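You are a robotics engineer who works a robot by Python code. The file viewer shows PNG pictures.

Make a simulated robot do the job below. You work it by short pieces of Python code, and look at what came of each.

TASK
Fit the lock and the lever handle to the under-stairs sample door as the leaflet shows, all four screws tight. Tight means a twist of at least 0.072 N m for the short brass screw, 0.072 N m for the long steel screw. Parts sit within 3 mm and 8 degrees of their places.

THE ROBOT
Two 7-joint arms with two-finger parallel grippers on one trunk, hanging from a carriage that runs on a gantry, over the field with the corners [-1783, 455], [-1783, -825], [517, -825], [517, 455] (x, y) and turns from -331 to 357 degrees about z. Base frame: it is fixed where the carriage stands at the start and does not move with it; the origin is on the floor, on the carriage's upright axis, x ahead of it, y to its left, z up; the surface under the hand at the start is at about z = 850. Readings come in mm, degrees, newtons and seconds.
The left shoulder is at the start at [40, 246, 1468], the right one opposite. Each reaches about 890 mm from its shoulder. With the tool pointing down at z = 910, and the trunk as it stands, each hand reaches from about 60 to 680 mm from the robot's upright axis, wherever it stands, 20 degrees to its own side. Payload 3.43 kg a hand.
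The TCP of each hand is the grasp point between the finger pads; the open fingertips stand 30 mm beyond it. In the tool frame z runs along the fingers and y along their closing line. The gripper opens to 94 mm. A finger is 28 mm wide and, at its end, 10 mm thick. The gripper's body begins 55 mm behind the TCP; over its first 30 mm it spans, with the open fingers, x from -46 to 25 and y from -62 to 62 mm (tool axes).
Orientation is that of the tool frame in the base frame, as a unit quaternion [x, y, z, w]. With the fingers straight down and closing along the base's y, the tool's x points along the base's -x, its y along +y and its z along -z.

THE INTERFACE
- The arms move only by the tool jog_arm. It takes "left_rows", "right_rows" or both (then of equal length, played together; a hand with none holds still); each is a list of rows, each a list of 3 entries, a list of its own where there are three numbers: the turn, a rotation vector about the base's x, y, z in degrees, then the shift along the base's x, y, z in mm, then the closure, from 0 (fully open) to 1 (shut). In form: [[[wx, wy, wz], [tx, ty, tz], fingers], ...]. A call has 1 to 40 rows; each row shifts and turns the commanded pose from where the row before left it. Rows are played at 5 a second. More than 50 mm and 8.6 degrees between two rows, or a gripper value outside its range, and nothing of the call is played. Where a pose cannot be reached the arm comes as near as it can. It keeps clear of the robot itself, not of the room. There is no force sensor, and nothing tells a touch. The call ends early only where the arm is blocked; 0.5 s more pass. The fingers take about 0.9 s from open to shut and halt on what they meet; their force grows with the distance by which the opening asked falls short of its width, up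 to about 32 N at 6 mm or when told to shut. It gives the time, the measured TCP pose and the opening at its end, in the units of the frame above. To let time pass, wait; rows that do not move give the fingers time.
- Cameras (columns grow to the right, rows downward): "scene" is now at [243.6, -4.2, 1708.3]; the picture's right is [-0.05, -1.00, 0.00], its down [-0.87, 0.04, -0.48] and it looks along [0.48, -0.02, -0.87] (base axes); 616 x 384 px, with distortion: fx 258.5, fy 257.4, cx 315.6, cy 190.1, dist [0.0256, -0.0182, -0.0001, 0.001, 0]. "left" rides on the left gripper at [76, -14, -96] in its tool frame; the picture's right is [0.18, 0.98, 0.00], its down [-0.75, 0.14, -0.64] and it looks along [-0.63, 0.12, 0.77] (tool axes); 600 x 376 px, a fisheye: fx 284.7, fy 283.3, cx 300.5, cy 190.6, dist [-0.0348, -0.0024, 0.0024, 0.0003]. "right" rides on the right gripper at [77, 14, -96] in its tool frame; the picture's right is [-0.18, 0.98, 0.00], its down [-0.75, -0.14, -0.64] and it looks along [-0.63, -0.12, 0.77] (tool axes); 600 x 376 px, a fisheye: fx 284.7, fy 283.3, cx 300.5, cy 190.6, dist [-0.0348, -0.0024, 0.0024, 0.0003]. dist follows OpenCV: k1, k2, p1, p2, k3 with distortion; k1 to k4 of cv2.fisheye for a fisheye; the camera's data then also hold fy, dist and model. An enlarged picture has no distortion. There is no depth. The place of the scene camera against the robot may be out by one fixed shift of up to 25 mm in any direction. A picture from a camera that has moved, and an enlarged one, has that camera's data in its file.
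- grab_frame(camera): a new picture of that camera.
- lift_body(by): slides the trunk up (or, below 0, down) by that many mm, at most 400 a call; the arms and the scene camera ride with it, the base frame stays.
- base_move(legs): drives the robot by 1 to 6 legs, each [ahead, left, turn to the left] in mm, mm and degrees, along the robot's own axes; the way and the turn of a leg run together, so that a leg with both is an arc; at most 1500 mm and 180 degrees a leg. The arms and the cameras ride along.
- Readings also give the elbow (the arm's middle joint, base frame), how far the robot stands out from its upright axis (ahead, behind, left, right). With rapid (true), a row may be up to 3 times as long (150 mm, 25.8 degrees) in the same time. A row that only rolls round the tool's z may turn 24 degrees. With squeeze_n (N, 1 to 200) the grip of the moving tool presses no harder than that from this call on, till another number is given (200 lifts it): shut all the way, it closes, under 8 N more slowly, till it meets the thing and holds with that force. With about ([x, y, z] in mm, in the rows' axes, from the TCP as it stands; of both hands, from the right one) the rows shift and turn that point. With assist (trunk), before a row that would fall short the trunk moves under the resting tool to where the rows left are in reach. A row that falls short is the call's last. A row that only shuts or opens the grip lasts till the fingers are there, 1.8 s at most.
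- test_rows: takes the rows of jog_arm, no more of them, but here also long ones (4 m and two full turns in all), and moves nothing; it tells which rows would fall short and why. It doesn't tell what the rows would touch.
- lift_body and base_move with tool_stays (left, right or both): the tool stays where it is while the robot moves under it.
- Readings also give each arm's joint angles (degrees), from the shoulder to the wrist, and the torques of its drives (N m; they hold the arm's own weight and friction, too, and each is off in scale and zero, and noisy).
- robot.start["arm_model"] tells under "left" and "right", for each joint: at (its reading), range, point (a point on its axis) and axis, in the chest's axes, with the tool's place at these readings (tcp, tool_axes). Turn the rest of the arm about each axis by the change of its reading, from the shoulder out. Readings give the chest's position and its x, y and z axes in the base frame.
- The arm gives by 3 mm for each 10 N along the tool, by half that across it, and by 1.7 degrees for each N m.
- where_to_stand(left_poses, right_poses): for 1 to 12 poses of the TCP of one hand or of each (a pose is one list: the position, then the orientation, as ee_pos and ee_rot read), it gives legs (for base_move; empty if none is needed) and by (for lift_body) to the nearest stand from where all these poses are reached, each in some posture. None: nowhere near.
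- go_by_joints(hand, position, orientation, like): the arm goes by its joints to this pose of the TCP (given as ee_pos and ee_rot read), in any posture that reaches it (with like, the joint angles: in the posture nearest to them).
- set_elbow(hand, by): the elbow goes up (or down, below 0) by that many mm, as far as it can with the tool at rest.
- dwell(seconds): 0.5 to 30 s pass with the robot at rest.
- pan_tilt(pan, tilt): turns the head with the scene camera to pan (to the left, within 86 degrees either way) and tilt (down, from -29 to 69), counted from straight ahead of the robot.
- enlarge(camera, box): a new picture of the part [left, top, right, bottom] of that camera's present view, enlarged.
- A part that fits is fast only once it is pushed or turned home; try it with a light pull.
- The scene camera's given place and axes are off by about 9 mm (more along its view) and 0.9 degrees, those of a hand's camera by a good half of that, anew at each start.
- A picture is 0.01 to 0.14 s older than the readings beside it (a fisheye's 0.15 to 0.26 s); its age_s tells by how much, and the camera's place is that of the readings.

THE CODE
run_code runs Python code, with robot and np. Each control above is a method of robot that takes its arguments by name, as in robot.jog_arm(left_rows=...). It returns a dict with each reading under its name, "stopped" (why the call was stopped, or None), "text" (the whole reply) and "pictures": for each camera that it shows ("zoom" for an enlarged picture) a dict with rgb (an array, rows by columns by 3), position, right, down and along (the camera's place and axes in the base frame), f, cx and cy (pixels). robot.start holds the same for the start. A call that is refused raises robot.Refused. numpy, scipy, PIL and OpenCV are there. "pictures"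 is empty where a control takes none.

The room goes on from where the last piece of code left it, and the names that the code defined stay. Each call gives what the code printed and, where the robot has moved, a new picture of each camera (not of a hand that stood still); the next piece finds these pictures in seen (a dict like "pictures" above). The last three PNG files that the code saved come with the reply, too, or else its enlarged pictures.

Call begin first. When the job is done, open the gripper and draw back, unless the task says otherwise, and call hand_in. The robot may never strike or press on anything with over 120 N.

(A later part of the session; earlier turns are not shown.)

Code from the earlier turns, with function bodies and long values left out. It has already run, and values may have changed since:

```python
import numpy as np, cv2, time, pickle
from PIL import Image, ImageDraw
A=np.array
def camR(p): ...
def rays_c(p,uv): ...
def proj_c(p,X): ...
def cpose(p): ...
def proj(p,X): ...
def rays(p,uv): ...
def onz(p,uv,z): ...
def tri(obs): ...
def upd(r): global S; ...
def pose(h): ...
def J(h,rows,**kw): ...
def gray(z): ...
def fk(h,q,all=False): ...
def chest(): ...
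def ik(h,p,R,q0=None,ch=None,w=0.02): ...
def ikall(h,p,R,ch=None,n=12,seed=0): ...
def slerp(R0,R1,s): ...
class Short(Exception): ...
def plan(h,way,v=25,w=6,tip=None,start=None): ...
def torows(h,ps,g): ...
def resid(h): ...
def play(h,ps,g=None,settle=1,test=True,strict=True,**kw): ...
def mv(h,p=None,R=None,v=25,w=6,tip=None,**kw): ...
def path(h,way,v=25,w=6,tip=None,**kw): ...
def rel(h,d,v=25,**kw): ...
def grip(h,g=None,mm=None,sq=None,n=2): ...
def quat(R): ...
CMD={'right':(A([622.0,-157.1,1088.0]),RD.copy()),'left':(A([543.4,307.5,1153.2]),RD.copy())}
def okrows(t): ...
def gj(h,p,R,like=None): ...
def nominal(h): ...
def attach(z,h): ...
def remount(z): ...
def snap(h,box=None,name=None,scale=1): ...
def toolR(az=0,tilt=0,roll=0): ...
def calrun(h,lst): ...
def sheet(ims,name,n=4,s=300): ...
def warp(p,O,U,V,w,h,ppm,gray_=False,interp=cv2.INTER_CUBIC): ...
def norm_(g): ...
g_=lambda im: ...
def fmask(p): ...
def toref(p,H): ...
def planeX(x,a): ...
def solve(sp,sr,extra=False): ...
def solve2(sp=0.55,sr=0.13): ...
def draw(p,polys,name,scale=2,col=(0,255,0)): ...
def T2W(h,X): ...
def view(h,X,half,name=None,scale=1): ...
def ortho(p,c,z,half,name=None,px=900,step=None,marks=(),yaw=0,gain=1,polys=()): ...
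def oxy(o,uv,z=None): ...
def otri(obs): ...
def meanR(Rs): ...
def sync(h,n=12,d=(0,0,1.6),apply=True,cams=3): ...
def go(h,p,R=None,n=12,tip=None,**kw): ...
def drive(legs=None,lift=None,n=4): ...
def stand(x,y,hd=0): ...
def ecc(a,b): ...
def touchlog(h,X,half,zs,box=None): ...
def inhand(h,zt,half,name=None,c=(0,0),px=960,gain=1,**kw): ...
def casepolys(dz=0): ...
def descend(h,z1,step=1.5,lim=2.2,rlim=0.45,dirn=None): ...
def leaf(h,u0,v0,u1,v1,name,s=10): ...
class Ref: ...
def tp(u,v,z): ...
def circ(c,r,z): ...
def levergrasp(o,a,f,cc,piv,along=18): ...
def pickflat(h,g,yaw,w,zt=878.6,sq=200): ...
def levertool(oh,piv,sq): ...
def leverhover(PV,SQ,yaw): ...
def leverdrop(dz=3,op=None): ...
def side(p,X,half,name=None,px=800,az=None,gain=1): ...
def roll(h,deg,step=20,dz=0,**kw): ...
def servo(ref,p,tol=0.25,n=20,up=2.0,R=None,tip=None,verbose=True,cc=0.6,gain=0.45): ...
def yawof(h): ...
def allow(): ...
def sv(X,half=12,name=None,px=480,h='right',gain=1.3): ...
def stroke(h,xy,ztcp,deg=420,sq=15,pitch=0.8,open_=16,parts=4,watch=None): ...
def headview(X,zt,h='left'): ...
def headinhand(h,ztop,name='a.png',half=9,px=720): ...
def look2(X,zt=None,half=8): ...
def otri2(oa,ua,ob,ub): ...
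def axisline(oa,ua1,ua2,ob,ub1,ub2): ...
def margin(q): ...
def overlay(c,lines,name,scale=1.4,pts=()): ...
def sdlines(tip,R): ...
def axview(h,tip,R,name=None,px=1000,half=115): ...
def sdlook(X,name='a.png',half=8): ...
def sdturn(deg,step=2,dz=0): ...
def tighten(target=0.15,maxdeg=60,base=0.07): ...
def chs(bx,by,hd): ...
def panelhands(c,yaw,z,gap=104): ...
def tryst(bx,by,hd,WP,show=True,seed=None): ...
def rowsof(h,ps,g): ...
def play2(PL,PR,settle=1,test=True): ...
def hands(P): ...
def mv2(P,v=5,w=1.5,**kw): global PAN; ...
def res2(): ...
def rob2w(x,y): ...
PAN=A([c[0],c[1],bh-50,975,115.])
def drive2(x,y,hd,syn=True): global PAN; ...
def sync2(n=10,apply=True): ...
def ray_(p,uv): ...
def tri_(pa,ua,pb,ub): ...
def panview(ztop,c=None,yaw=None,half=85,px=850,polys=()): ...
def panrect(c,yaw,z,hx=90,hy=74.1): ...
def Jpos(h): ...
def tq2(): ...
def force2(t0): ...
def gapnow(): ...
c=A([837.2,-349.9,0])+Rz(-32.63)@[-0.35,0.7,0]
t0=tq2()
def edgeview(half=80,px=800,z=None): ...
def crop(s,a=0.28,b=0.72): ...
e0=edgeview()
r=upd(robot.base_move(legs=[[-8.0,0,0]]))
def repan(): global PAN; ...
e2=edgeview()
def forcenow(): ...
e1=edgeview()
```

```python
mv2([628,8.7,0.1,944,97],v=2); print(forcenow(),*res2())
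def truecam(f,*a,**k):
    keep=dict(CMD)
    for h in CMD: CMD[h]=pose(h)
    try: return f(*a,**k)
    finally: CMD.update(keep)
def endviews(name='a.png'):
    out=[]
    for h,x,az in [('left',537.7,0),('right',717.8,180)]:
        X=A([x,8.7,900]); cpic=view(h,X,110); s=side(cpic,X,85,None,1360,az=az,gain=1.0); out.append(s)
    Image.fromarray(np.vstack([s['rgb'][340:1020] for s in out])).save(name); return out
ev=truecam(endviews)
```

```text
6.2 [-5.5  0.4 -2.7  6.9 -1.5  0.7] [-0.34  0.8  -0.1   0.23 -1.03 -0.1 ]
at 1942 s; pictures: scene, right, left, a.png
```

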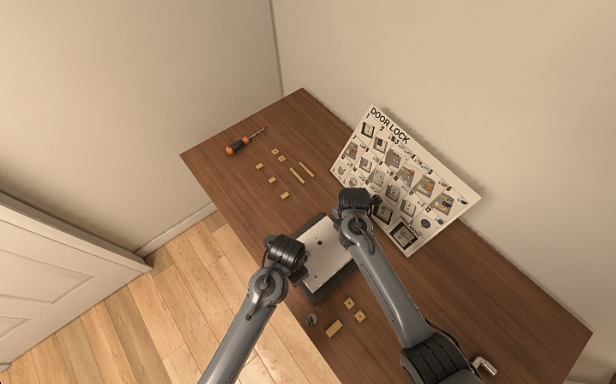

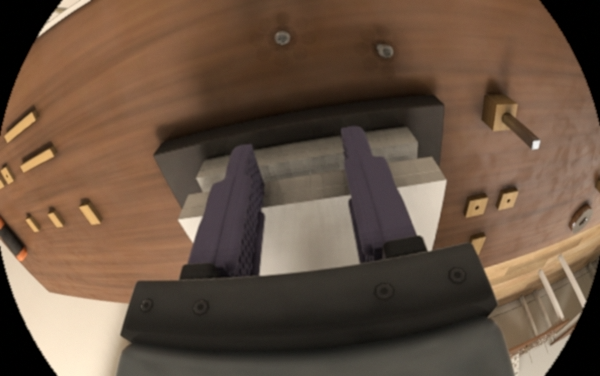

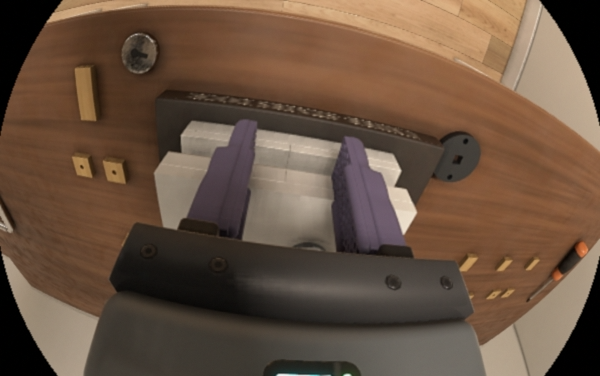

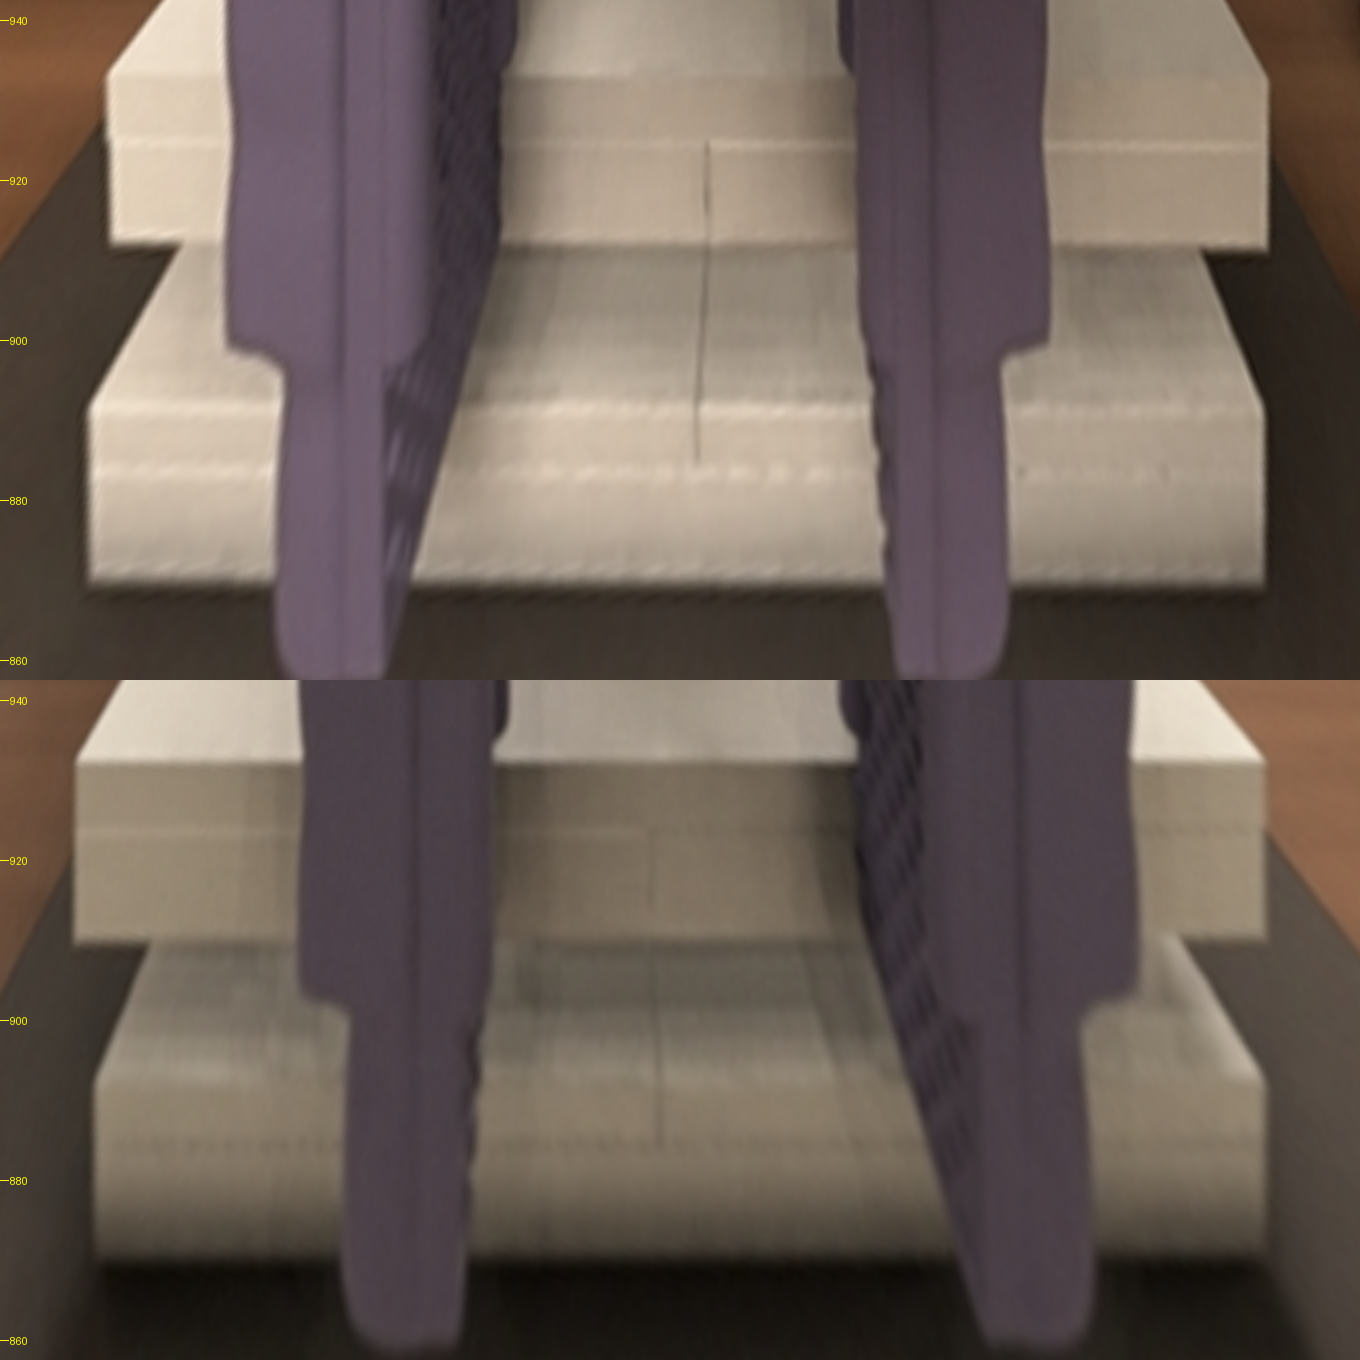

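```python
from scipy.ndimage import gaussian_filter1d
def edgeat(s,z0,z1,u0,w=45):
    im=s['raw'].astype(float); v0,v1=[int((s['c'][2]+s['half']-z)*s['ppm']) for z in (z1,z0)]
    row=im[v0:v1].mean(0); g=np.abs(gaussian_filter1d(row[:,2],2.5,order=1)); a=max(u0-w,2); i=a+np.argmax(g[a:u0+w])
    return i+0.5*(g[i-1]-g[i+1])/(g[i-1]-2*g[i]+g[i+1])
def panerr(name='a.png'):
    ev=truecam(endviews,name); zb=PAN[3]-33.5; out=[]
    for s,sg in zip(ev,[1,-1]):
        C=s['p']['C']; D=abs(C[0]-s['c'][0]); uc=680-(C[1]-8.7)*sg*8
        pl,pr=[edgeat(s,zb+5,zb+11,u) for u in (92,1268)]; dl,dr=[edgeat(s,877,887,u) for u in (92,1268)]
        k=(dr-dl)/(pr-pl); dx=sg*(k-1)*D; dy=-sg*((uc+((pl+pr)/2-uc)*k)-(dl+dr)/2)/8
        out+=[dx,dy]; print(np.round([pl,pr,dl,dr],1),round(dx,2),round(dy,2))
    return A(out)
e=panerr(None) if False else panerr()
mv2(PAN+[-1.5,1.5,0,1.5,0],v=1,test=False); mv2(PAN+[0,0,0,-2.5,0],v=1,test=False); print(forcenow(),*res2())
e=panerr()
```

```text
[ 109.7 1267.7   88.7 1264.3] 1.36 -1.37
[  74.1 1263.7   93.7 1264.5] 1.46 -1.49
6.2 [-5.3  0.8 -1.4  7.1 -0.1  2.4] [-0.34  0.8  -0.21  0.23 -1.03 -0.1 ]
[  85.6 1260.8   80.8 1260.2] 0.33 -0.3
[ 103.8 1276.8  109.4 1276.9] 0.43 -0.42
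at 1944 s; pictures: scene, a.png
```

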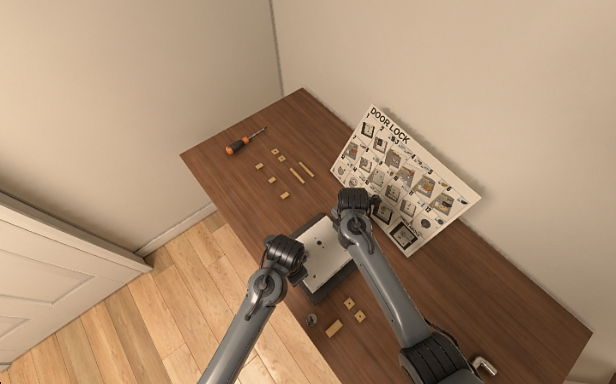

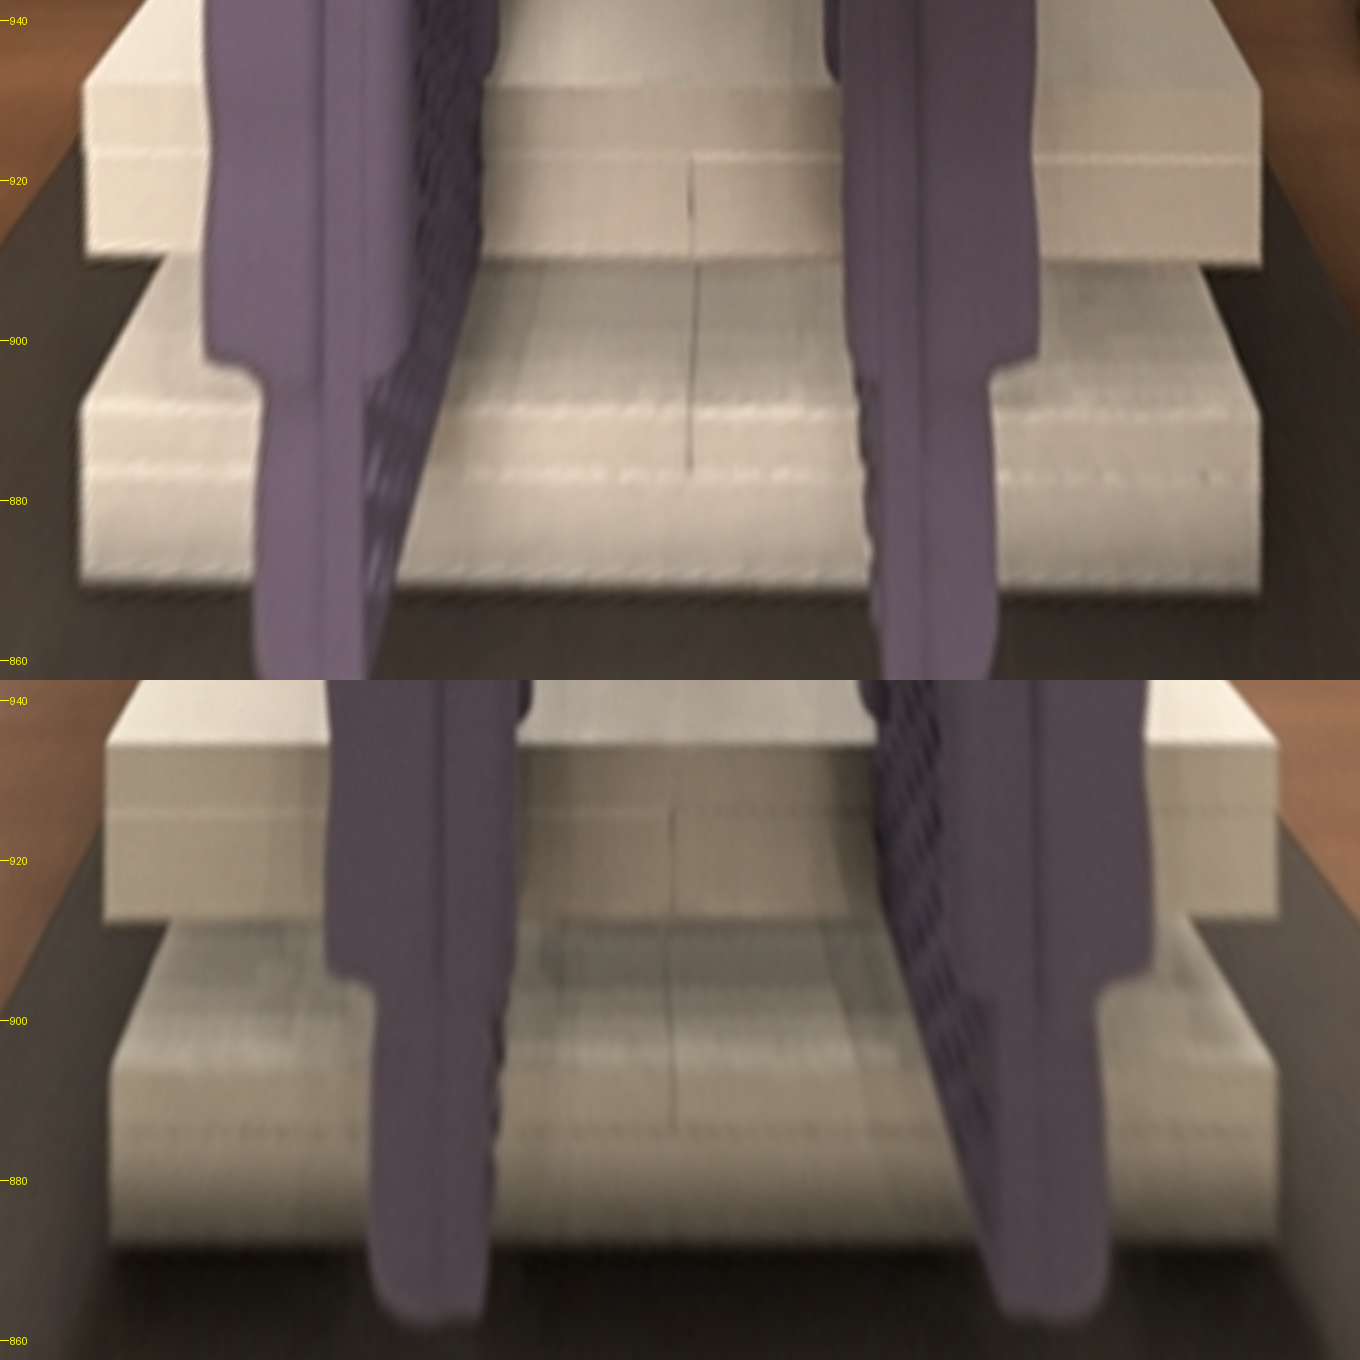

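```python
mv2(PAN+[-0.3,0.3,0,-1.5,0],v=1.5,test=False); t1=tq2(); z0=res2()[0][[2,5]]
for i in range(6):
    mv2(PAN+[0,0,0,-1.5,0],v=1.5,test=False); rr=res2(); F=force2(t1); print(round(PAN[3],1),F,*rr)
    if F[2]+F[5]<-9: print('load'); break
e=panerr()
```

```text
940.0 [-2.1 -3.1  4.   0.1 -2.6  2.2] [-5.4 -0.  -1.1  7.3 -0.6  1.1] [-0.34  0.8  -0.21  0.23 -1.03 -0.1 ]
938.5 [-1.6 -2.3  1.5 -0.  -1.6  1.6] [-5.9  0.3 -1.   7.4 -2.   2.7] [-0.34  0.8  -0.1   0.11 -0.92  0.01]
937.0 [-4.6 -4.3  4.3  0.3 -0.7  1. ] [-5.5 -1.  -1.9  8.1 -1.   1.3] [-0.34  0.8   0.01  0.11 -0.92  0.01]
935.5 [-2.3 -2.1  0.7  0.1 -0.1  0.6] [-6.7 -0.7 -1.8  7.6 -1.3  1.5] [-0.34  0.8   0.01  0.11 -0.92  0.01]
934.0 [-1.8 -3.8  1.8 -0.  -2.4  2.6] [-4.4 -1.2 -1.2  7.5 -1.6  3. ] [-0.34  0.8   0.01  0.11 -0.92 -0.1 ]
932.5 [-1.3 -2.7 -0.5 -0.1  0.9 -1.3] [-5.7 -1.4 -0.6  7.7 -1.2  1.7] [-0.34  0.8  -0.1   0.11 -0.92 -0.1 ]
[  94.5 1278.7   94.5 1275.9] -0.21 -0.2
[  95.8 1272.3   97.4 1273.1] 0.07 -0.16
at 1948 s; pictures: scene, right, left, a.png
```

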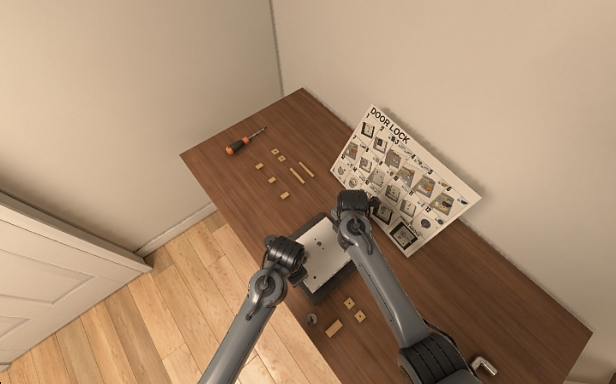

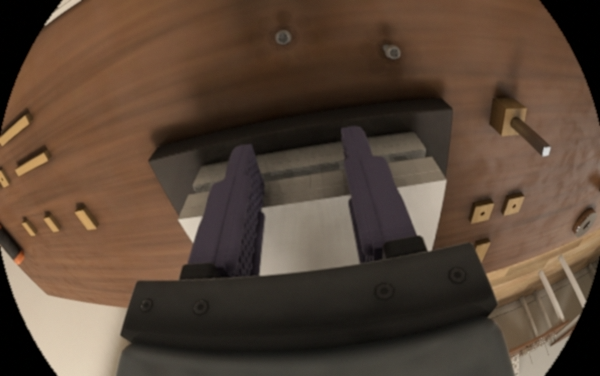

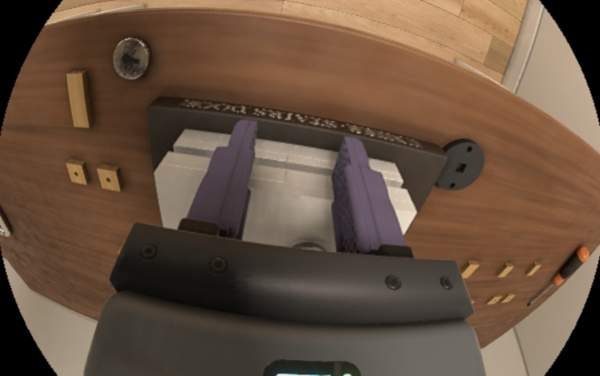

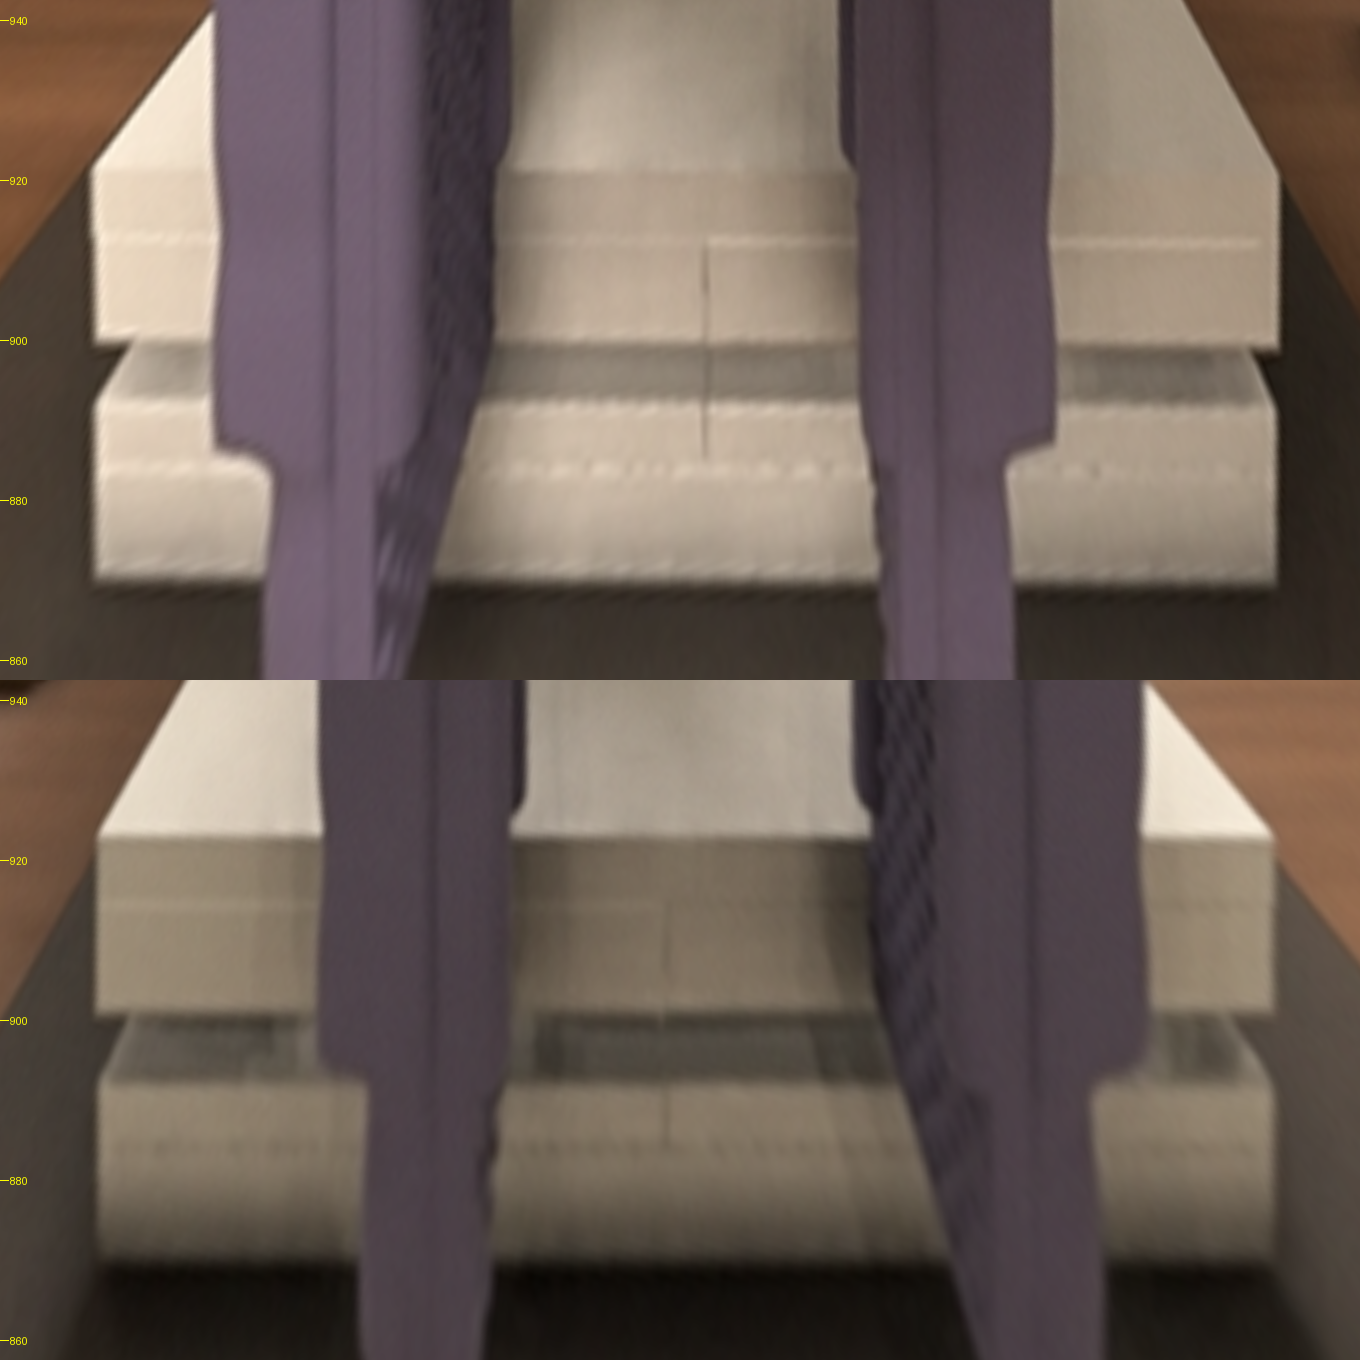

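```python
for i in range(8):
    mv2(PAN+[0,0,0,-1.5,0],v=1.5,test=False); rr=res2(); F=force2(t1); print(round(PAN[3],1),F,*rr)
    if F[2]+F[5]<-10: print('load'); break
e=panerr()
```

```text
931.0 [-0.2 -2.2 -2.8  0.1  1.2 -1.8] [-5.4 -1.2  1.2  8.  -2.3  2.2] [-0.34  0.8  -0.21  0.11 -0.8  -0.21]
929.5 [ 0.4  0.2 -8.7 -0.3  0.9 -3.3] [-5.3 -1.3  2.9  7.6 -1.9  3.1] [-0.46  0.69  0.01  0.23 -0.8  -0.1 ]
load
[  93.8 1275.7   93.6 1276.6] 0.08 0.05
[  91.8 1265.    93.2 1262.9] 0.27 0.0
at 1949 s; pictures: scene, a.png
```

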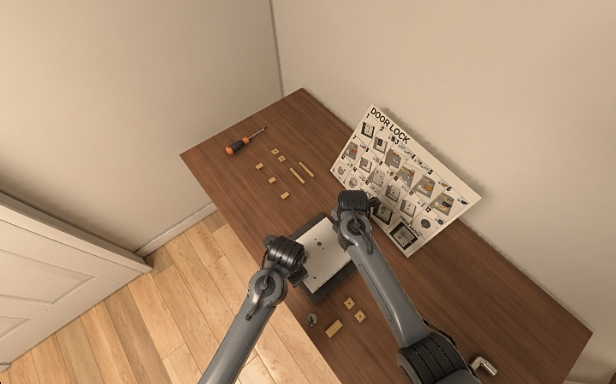

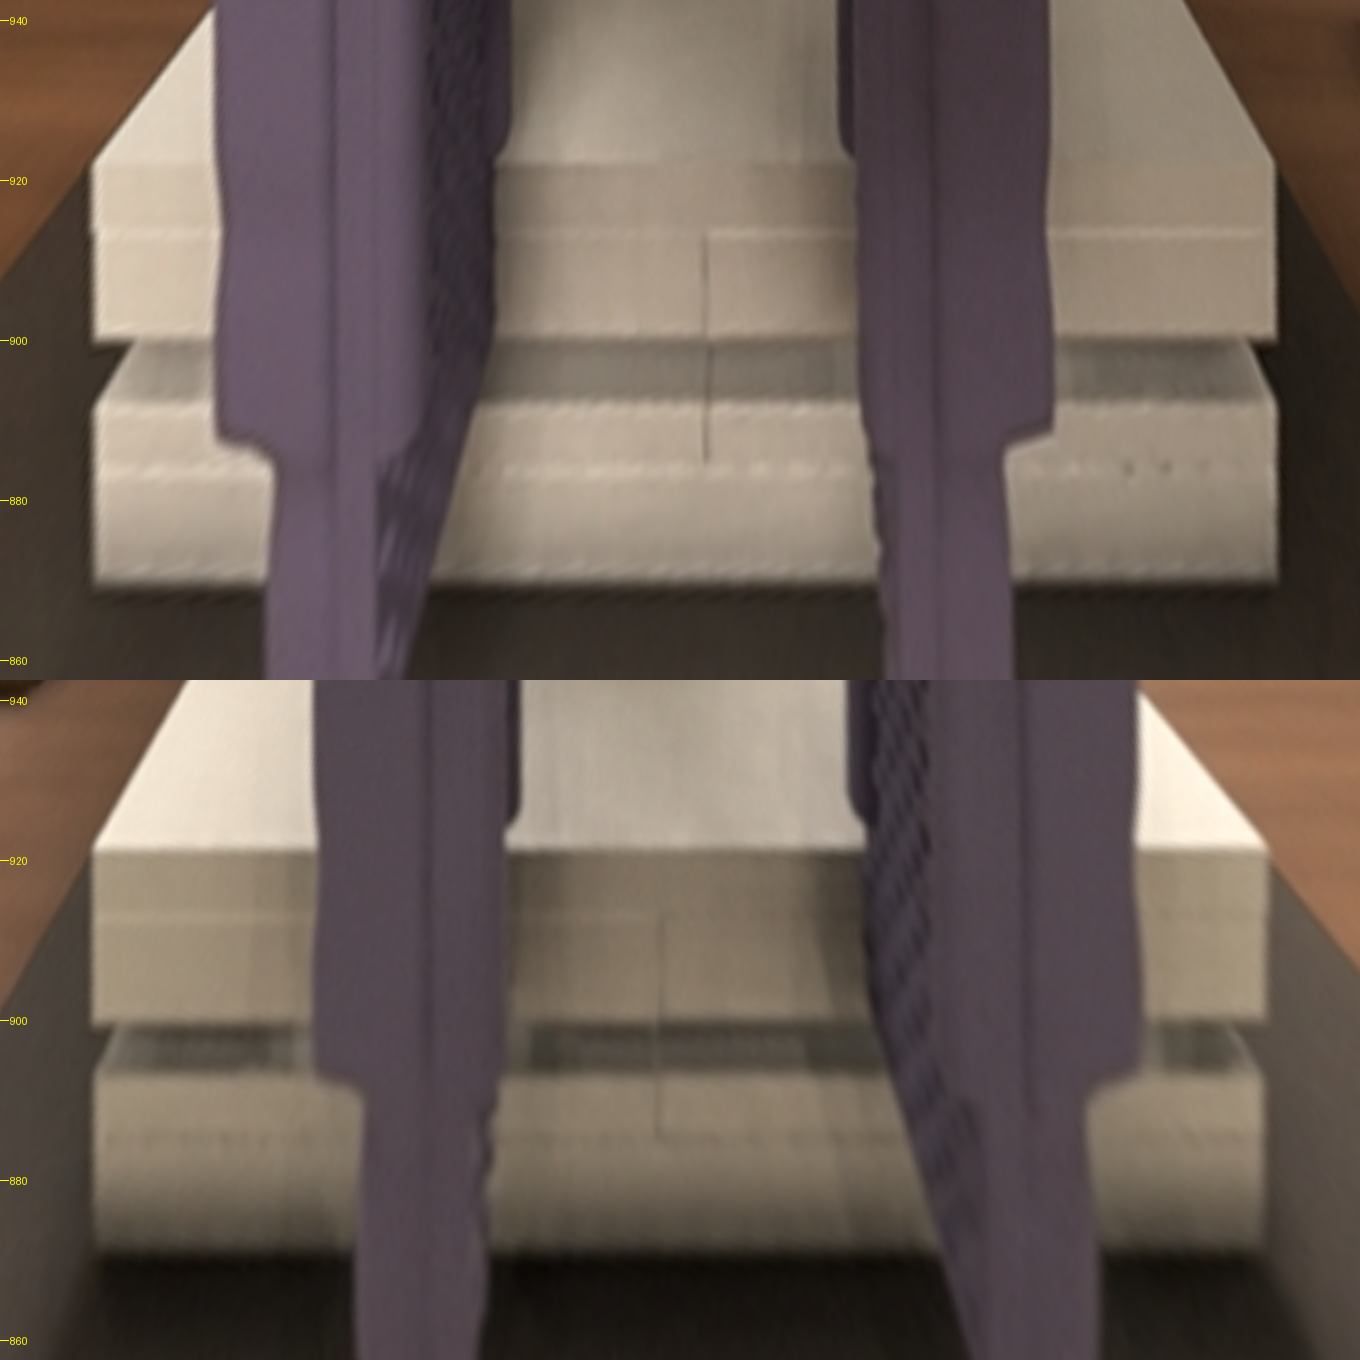

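```python
mv2(PAN+[0,0,0,2.0,0],v=1,test=False); print(round(PAN[3],1),force2(t1),*res2())
for i in range(3):
    mv2(PAN+[-0.6,0,0,0,0],v=1,test=False); print(PAN.round(1),force2(t1),*res2())
for i in range(2):
    mv2(PAN+[0,0,0,-1.2,0],v=1.5,test=False); print(PAN.round(1),force2(t1),*res2())
e=panerr()
```

```text
931.5 [-0.4 -2.7 -2.9  0.2 -0.4 -0.3] [-5.4 -1.3  0.6  7.2 -1.8  1.9] [-0.57  0.69  0.01  0.11 -0.69  0.01]
[625.6  10.5   0.1 931.5  97. ] [ 0.4 -2.1 -3.4 -2.1 -1.3 -0. ] [-4.9 -1.3  0.5  8.5 -1.1  2.3] [-0.46  0.69  0.13  0.11 -0.8   0.01]
[625.   10.5   0.1 931.5  97. ] [-1.1 -2.5 -0.5 -1.6 -0.3 -0.9] [-4.5 -1.   0.4  8.9 -1.1  2.3] [-0.46  0.69  0.01  0.23 -0.92 -0.1 ]
[624.4  10.5   0.1 931.5  97. ] [-2.  -1.8  0.9 -2.1 -2.6  1.9] [-4.4 -0.9  0.   9.  -0.9  2.1] [-0.57  0.69  0.01  0.23 -0.92 -0.1 ]
[624.4  10.5   0.1 930.3  97. ] [-1.9 -2.6  1.3 -1.7  0.  -1.1] [-4.4 -0.8  0.9  9.  -0.9  2.8] [-0.57  0.69  0.01  0.23 -0.92 -0.1 ]
[624.4  10.5   0.1 929.1  97. ] [-1.4 -0.9 -1.5 -1.8 -0.5 -0.3] [-4.4 -0.4 -1.5  9.  -1.7  1.7] [-0.57  0.69  0.01  0.23 -1.03 -0.1 ]
[  81.9 1273.5   85.8 1270. ] -0.58 -0.04
[  94.6 1265.6   93.7 1269.2] -0.35 -0.12
at 1953 s; pictures: scene, left, a.png
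```

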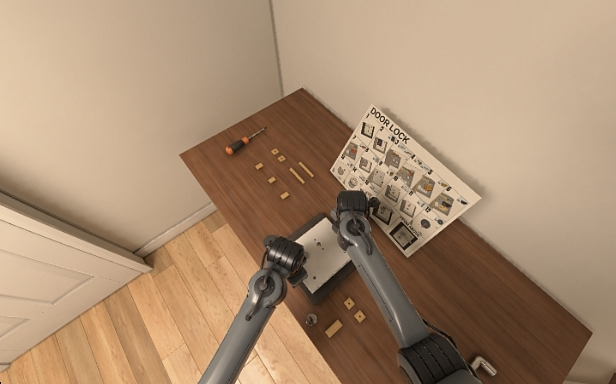

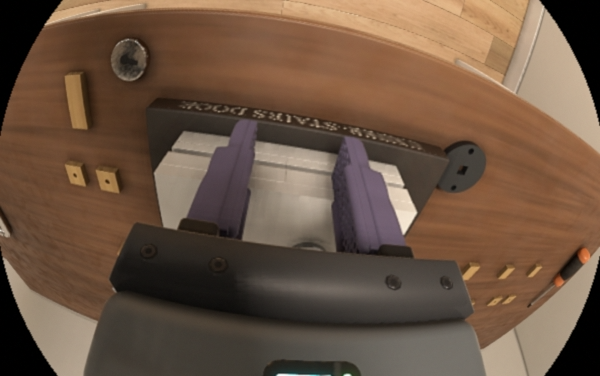

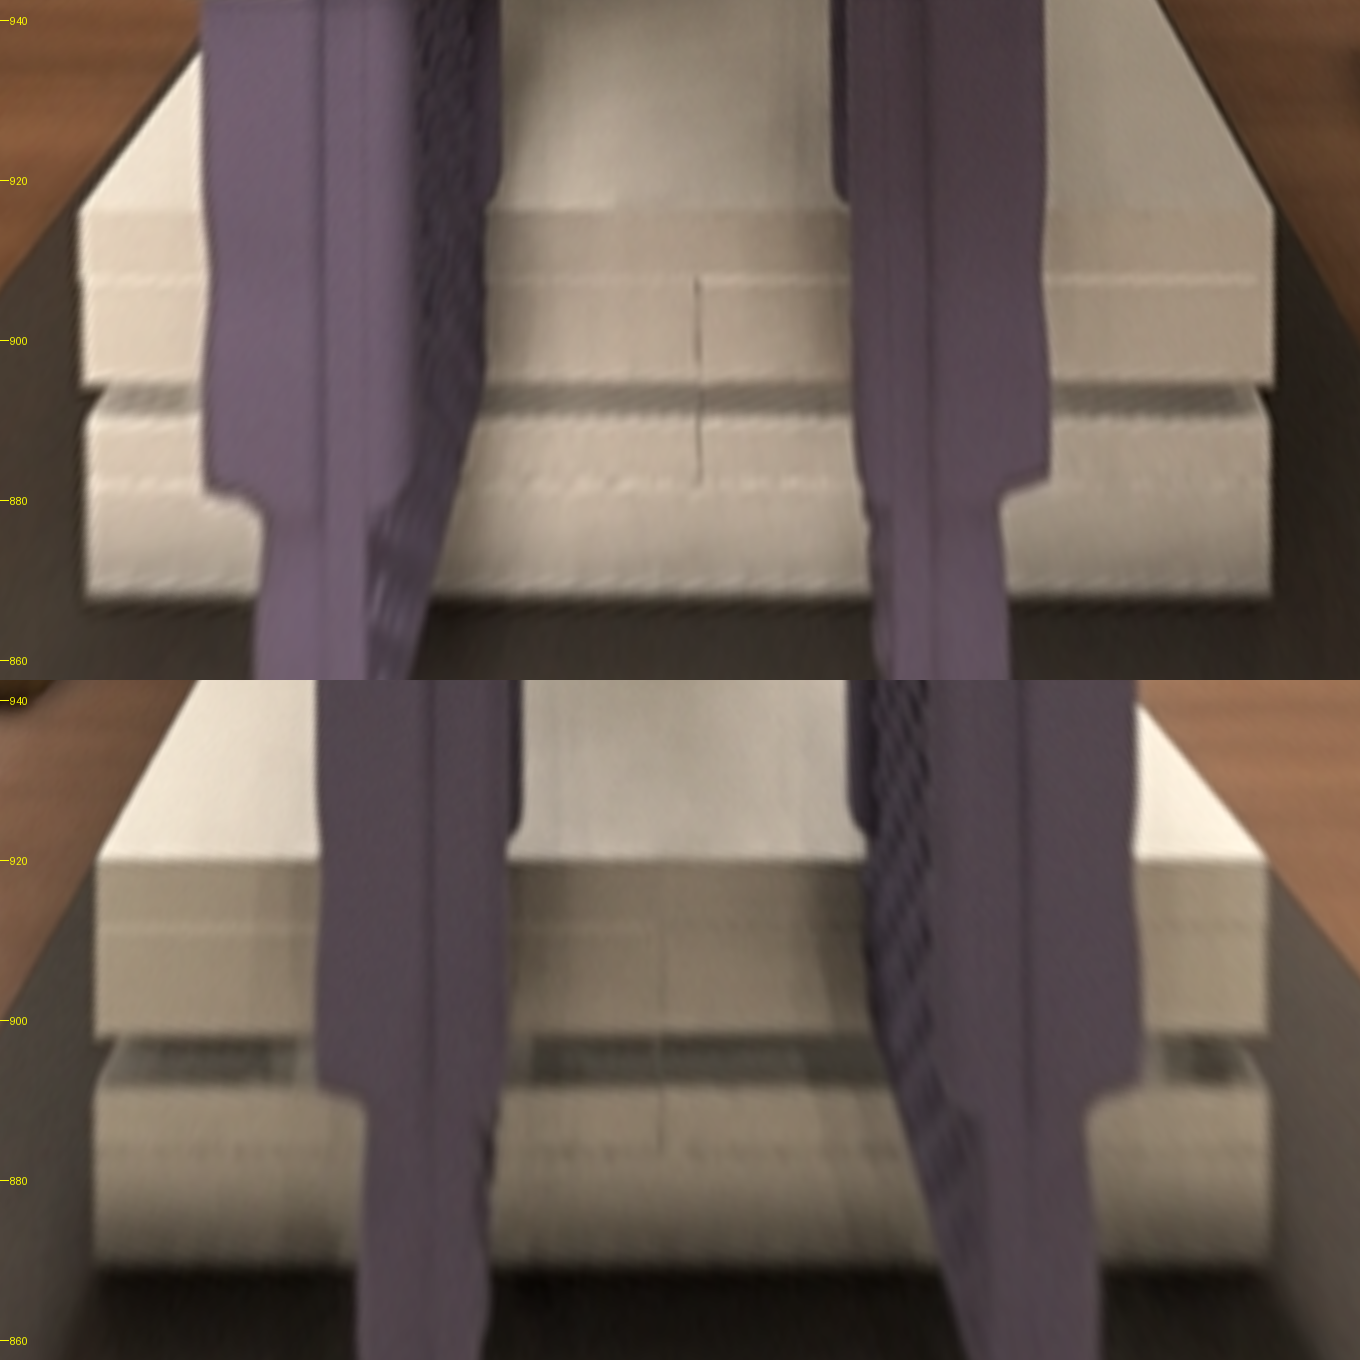

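```python
mv2(PAN+[0.9,0,0,-1.2,0],v=1.5,test=False)
for i in range(6):
    mv2(PAN+[0,0,0,-1.3,0],v=1.5,test=False); rr=res2(); F=force2(t1); print(round(PAN[3],1),F,*rr)
    if F[2]+F[5]<-12 and min(-F[2],-F[5])>4: print('load'); break
e=panerr()
```

```text
926.6 [ 1.7 -2.1  0.1 -1.2 -0.3  1.5] [-5.2 -0.  -1.3  8.4 -1.3  2.3] [-0.57  0.92 -0.1   0.23 -1.03 -0.21]
925.3 [-3.4 -3.5  2.5 -1.1 -0.9  0.4] [-5.2 -0.2 -0.5  8.  -1.9  1.9] [-0.46  0.8  -0.1   0.23 -1.03 -0.21]
924.0 [-0.1 -2.  -1.9 -0.7  0.1 -0.2] [-4.3  0.3  0.6  8.7 -1.7  2.1] [-0.57  0.8  -0.1   0.23 -0.92 -0.21]
922.7 [ 0.3 -2.5 -4.6 -2.2  0.3 -1.8] [-4.3  0.3  1.8  8.8 -1.7  3. ] [-0.46  0.69  0.01  0.23 -0.92 -0.21]
921.4 [-0.1 -1.6 -4.2 -1.9  0.7 -2.7] [-4.3  0.3  3.1  8.8 -1.7  4.3] [-0.46  0.57 -0.1   0.23 -0.92 -0.21]
920.1 [ 0.4 -0.9 -9.2 -1.3  3.4 -8.2] [-5.4 -1.2  3.7  8.8 -1.6  5.6] [-0.46  0.57 -0.1   0.11 -0.8  -0.21]
load
[  89.1 1282.1   93.1 1282.1] -0.31 0.22
[  92.3 1271.7   90.8 1270.6] -0.03 0.17
at 1957 s; pictures: scene, right, left, a.png
```

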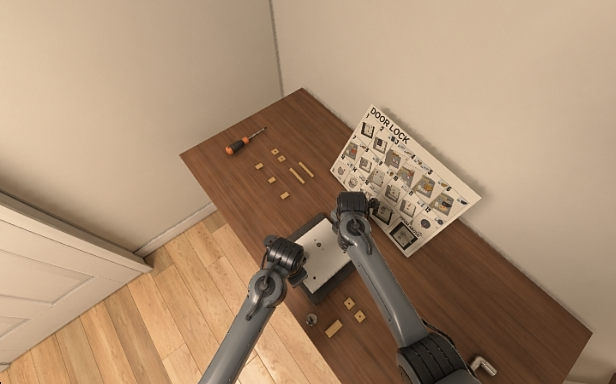

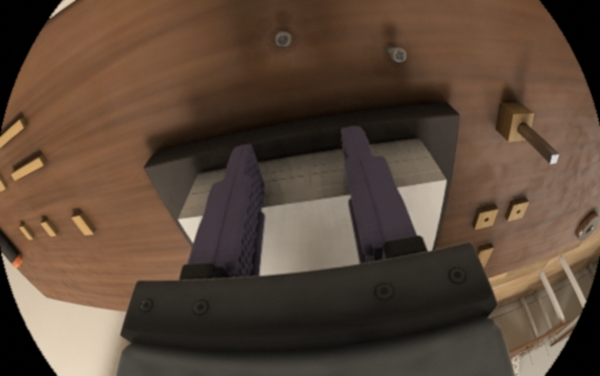

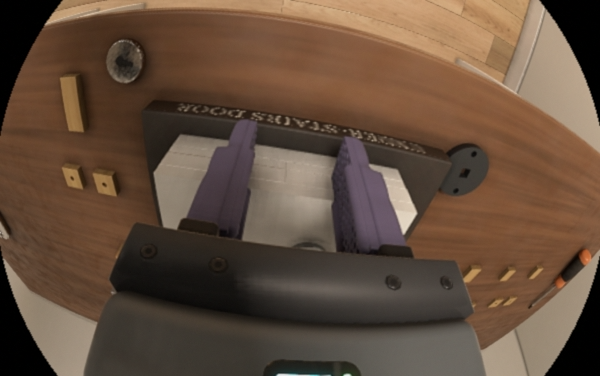

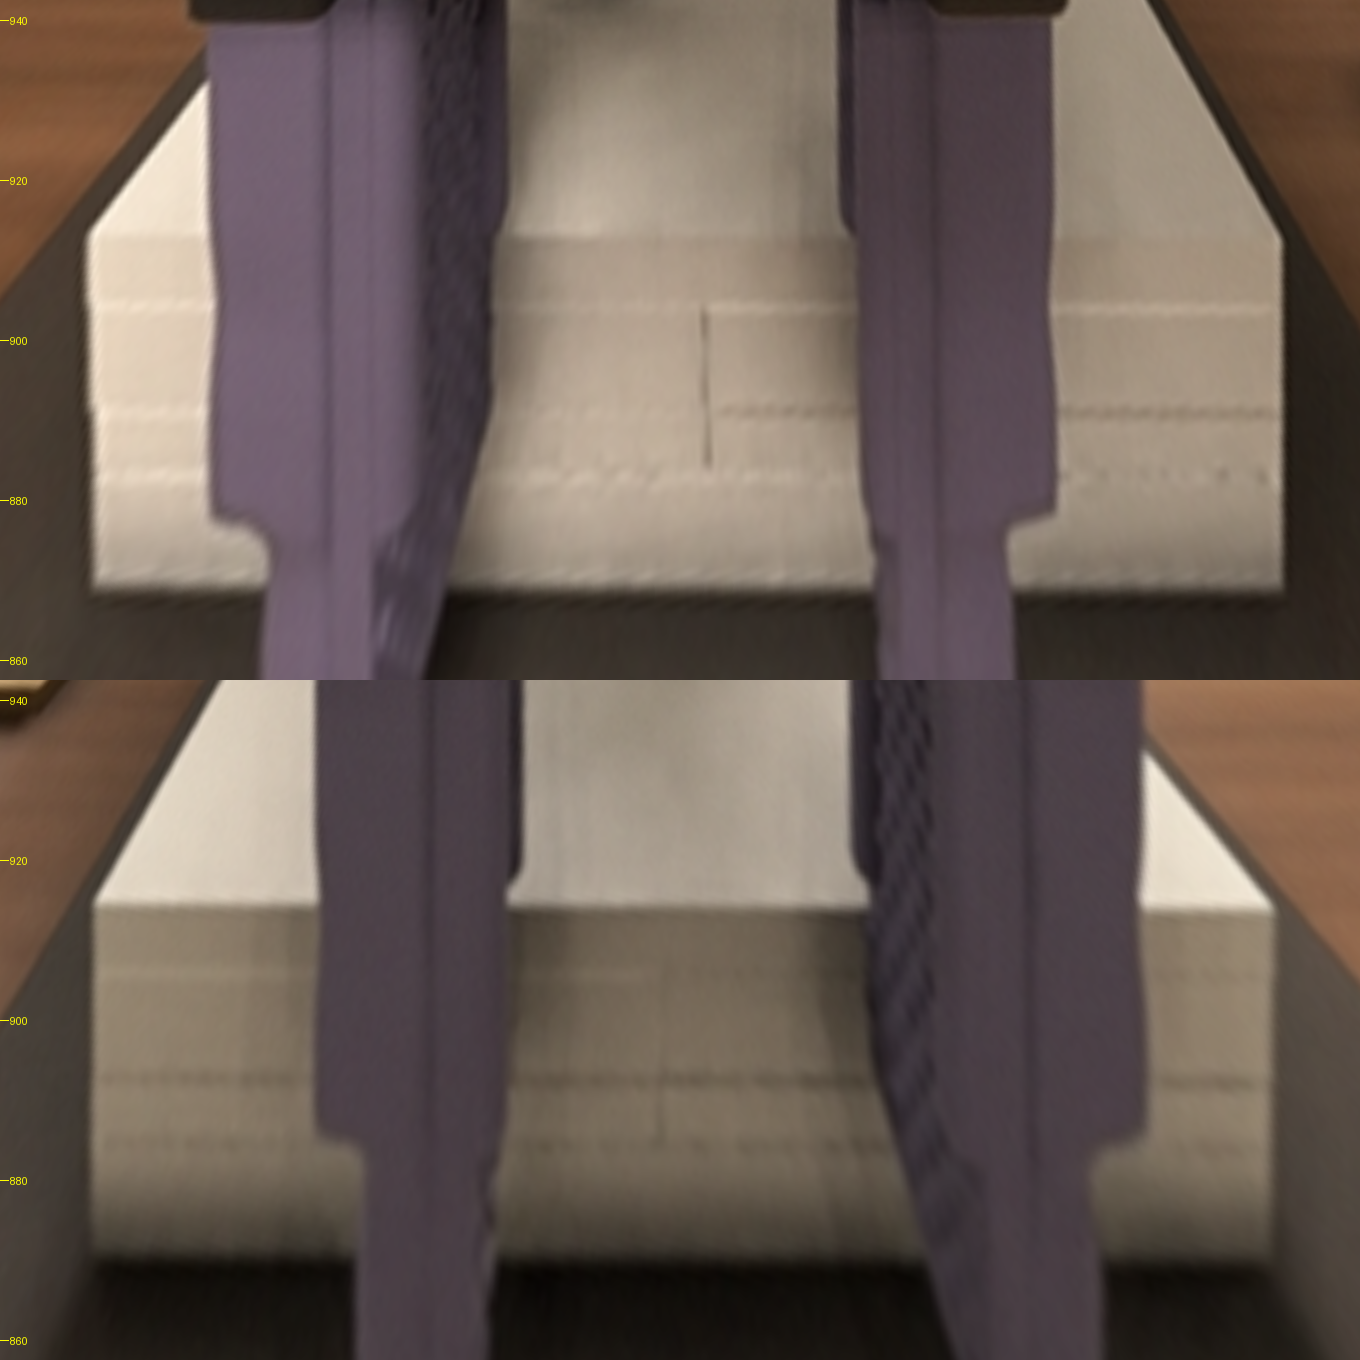

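```python
mv2(PAN+[0,0,0,-1.5,0],v=1,test=False); print(force2(t1),*res2())
mv2([PAN[0],PAN[1],PAN[2],923.5,97],v=1.5,test=False); print(force2(t1),*res2())
mv2([PAN[0]+1,PAN[1],PAN[2],924,112],v=1.5,test=False); print(*res2())
mv2([628,9,0,975,112],v=6); print(sync2(8))
pv=panview(913.5,c=(628,8.7),yaw=0,half=95,px=950)
Image.fromarray(pv[0]['rgb']).save('a.png'); Image.fromarray(pv[1]['rgb']).save('b.png')
```

```text
[  0.   -3.4  -8.6  -0.5   6.1 -13. ] [-5.9  1.   2.7  7.7 -0.6  5. ] [-0.46  0.46 -0.1   0.23 -0.69 -0.1 ]
[-1.9 -1.2  2.9 -1.3 -1.7  0.5] [-6.1  0.5 -1.7  8.  -1.   2.2] [-0.46  0.69 -0.1   0.23 -0.8  -0.1 ]
[-0.7  2.   1.4  0.6 -1.3  1.2] [-0.23 -0.11  0.13  0.11 -0.11  0.01]
(array([[ 0.84,  0.26,  1.3 ],
       [ 0.96, -0.5 ,  1.69]]), array([[-0.23, -0.11,  0.23],
       [ 0.11, -0.11,  0.11]]))
at 1968 s; pictures: scene, right, left, a.png, b.png
```

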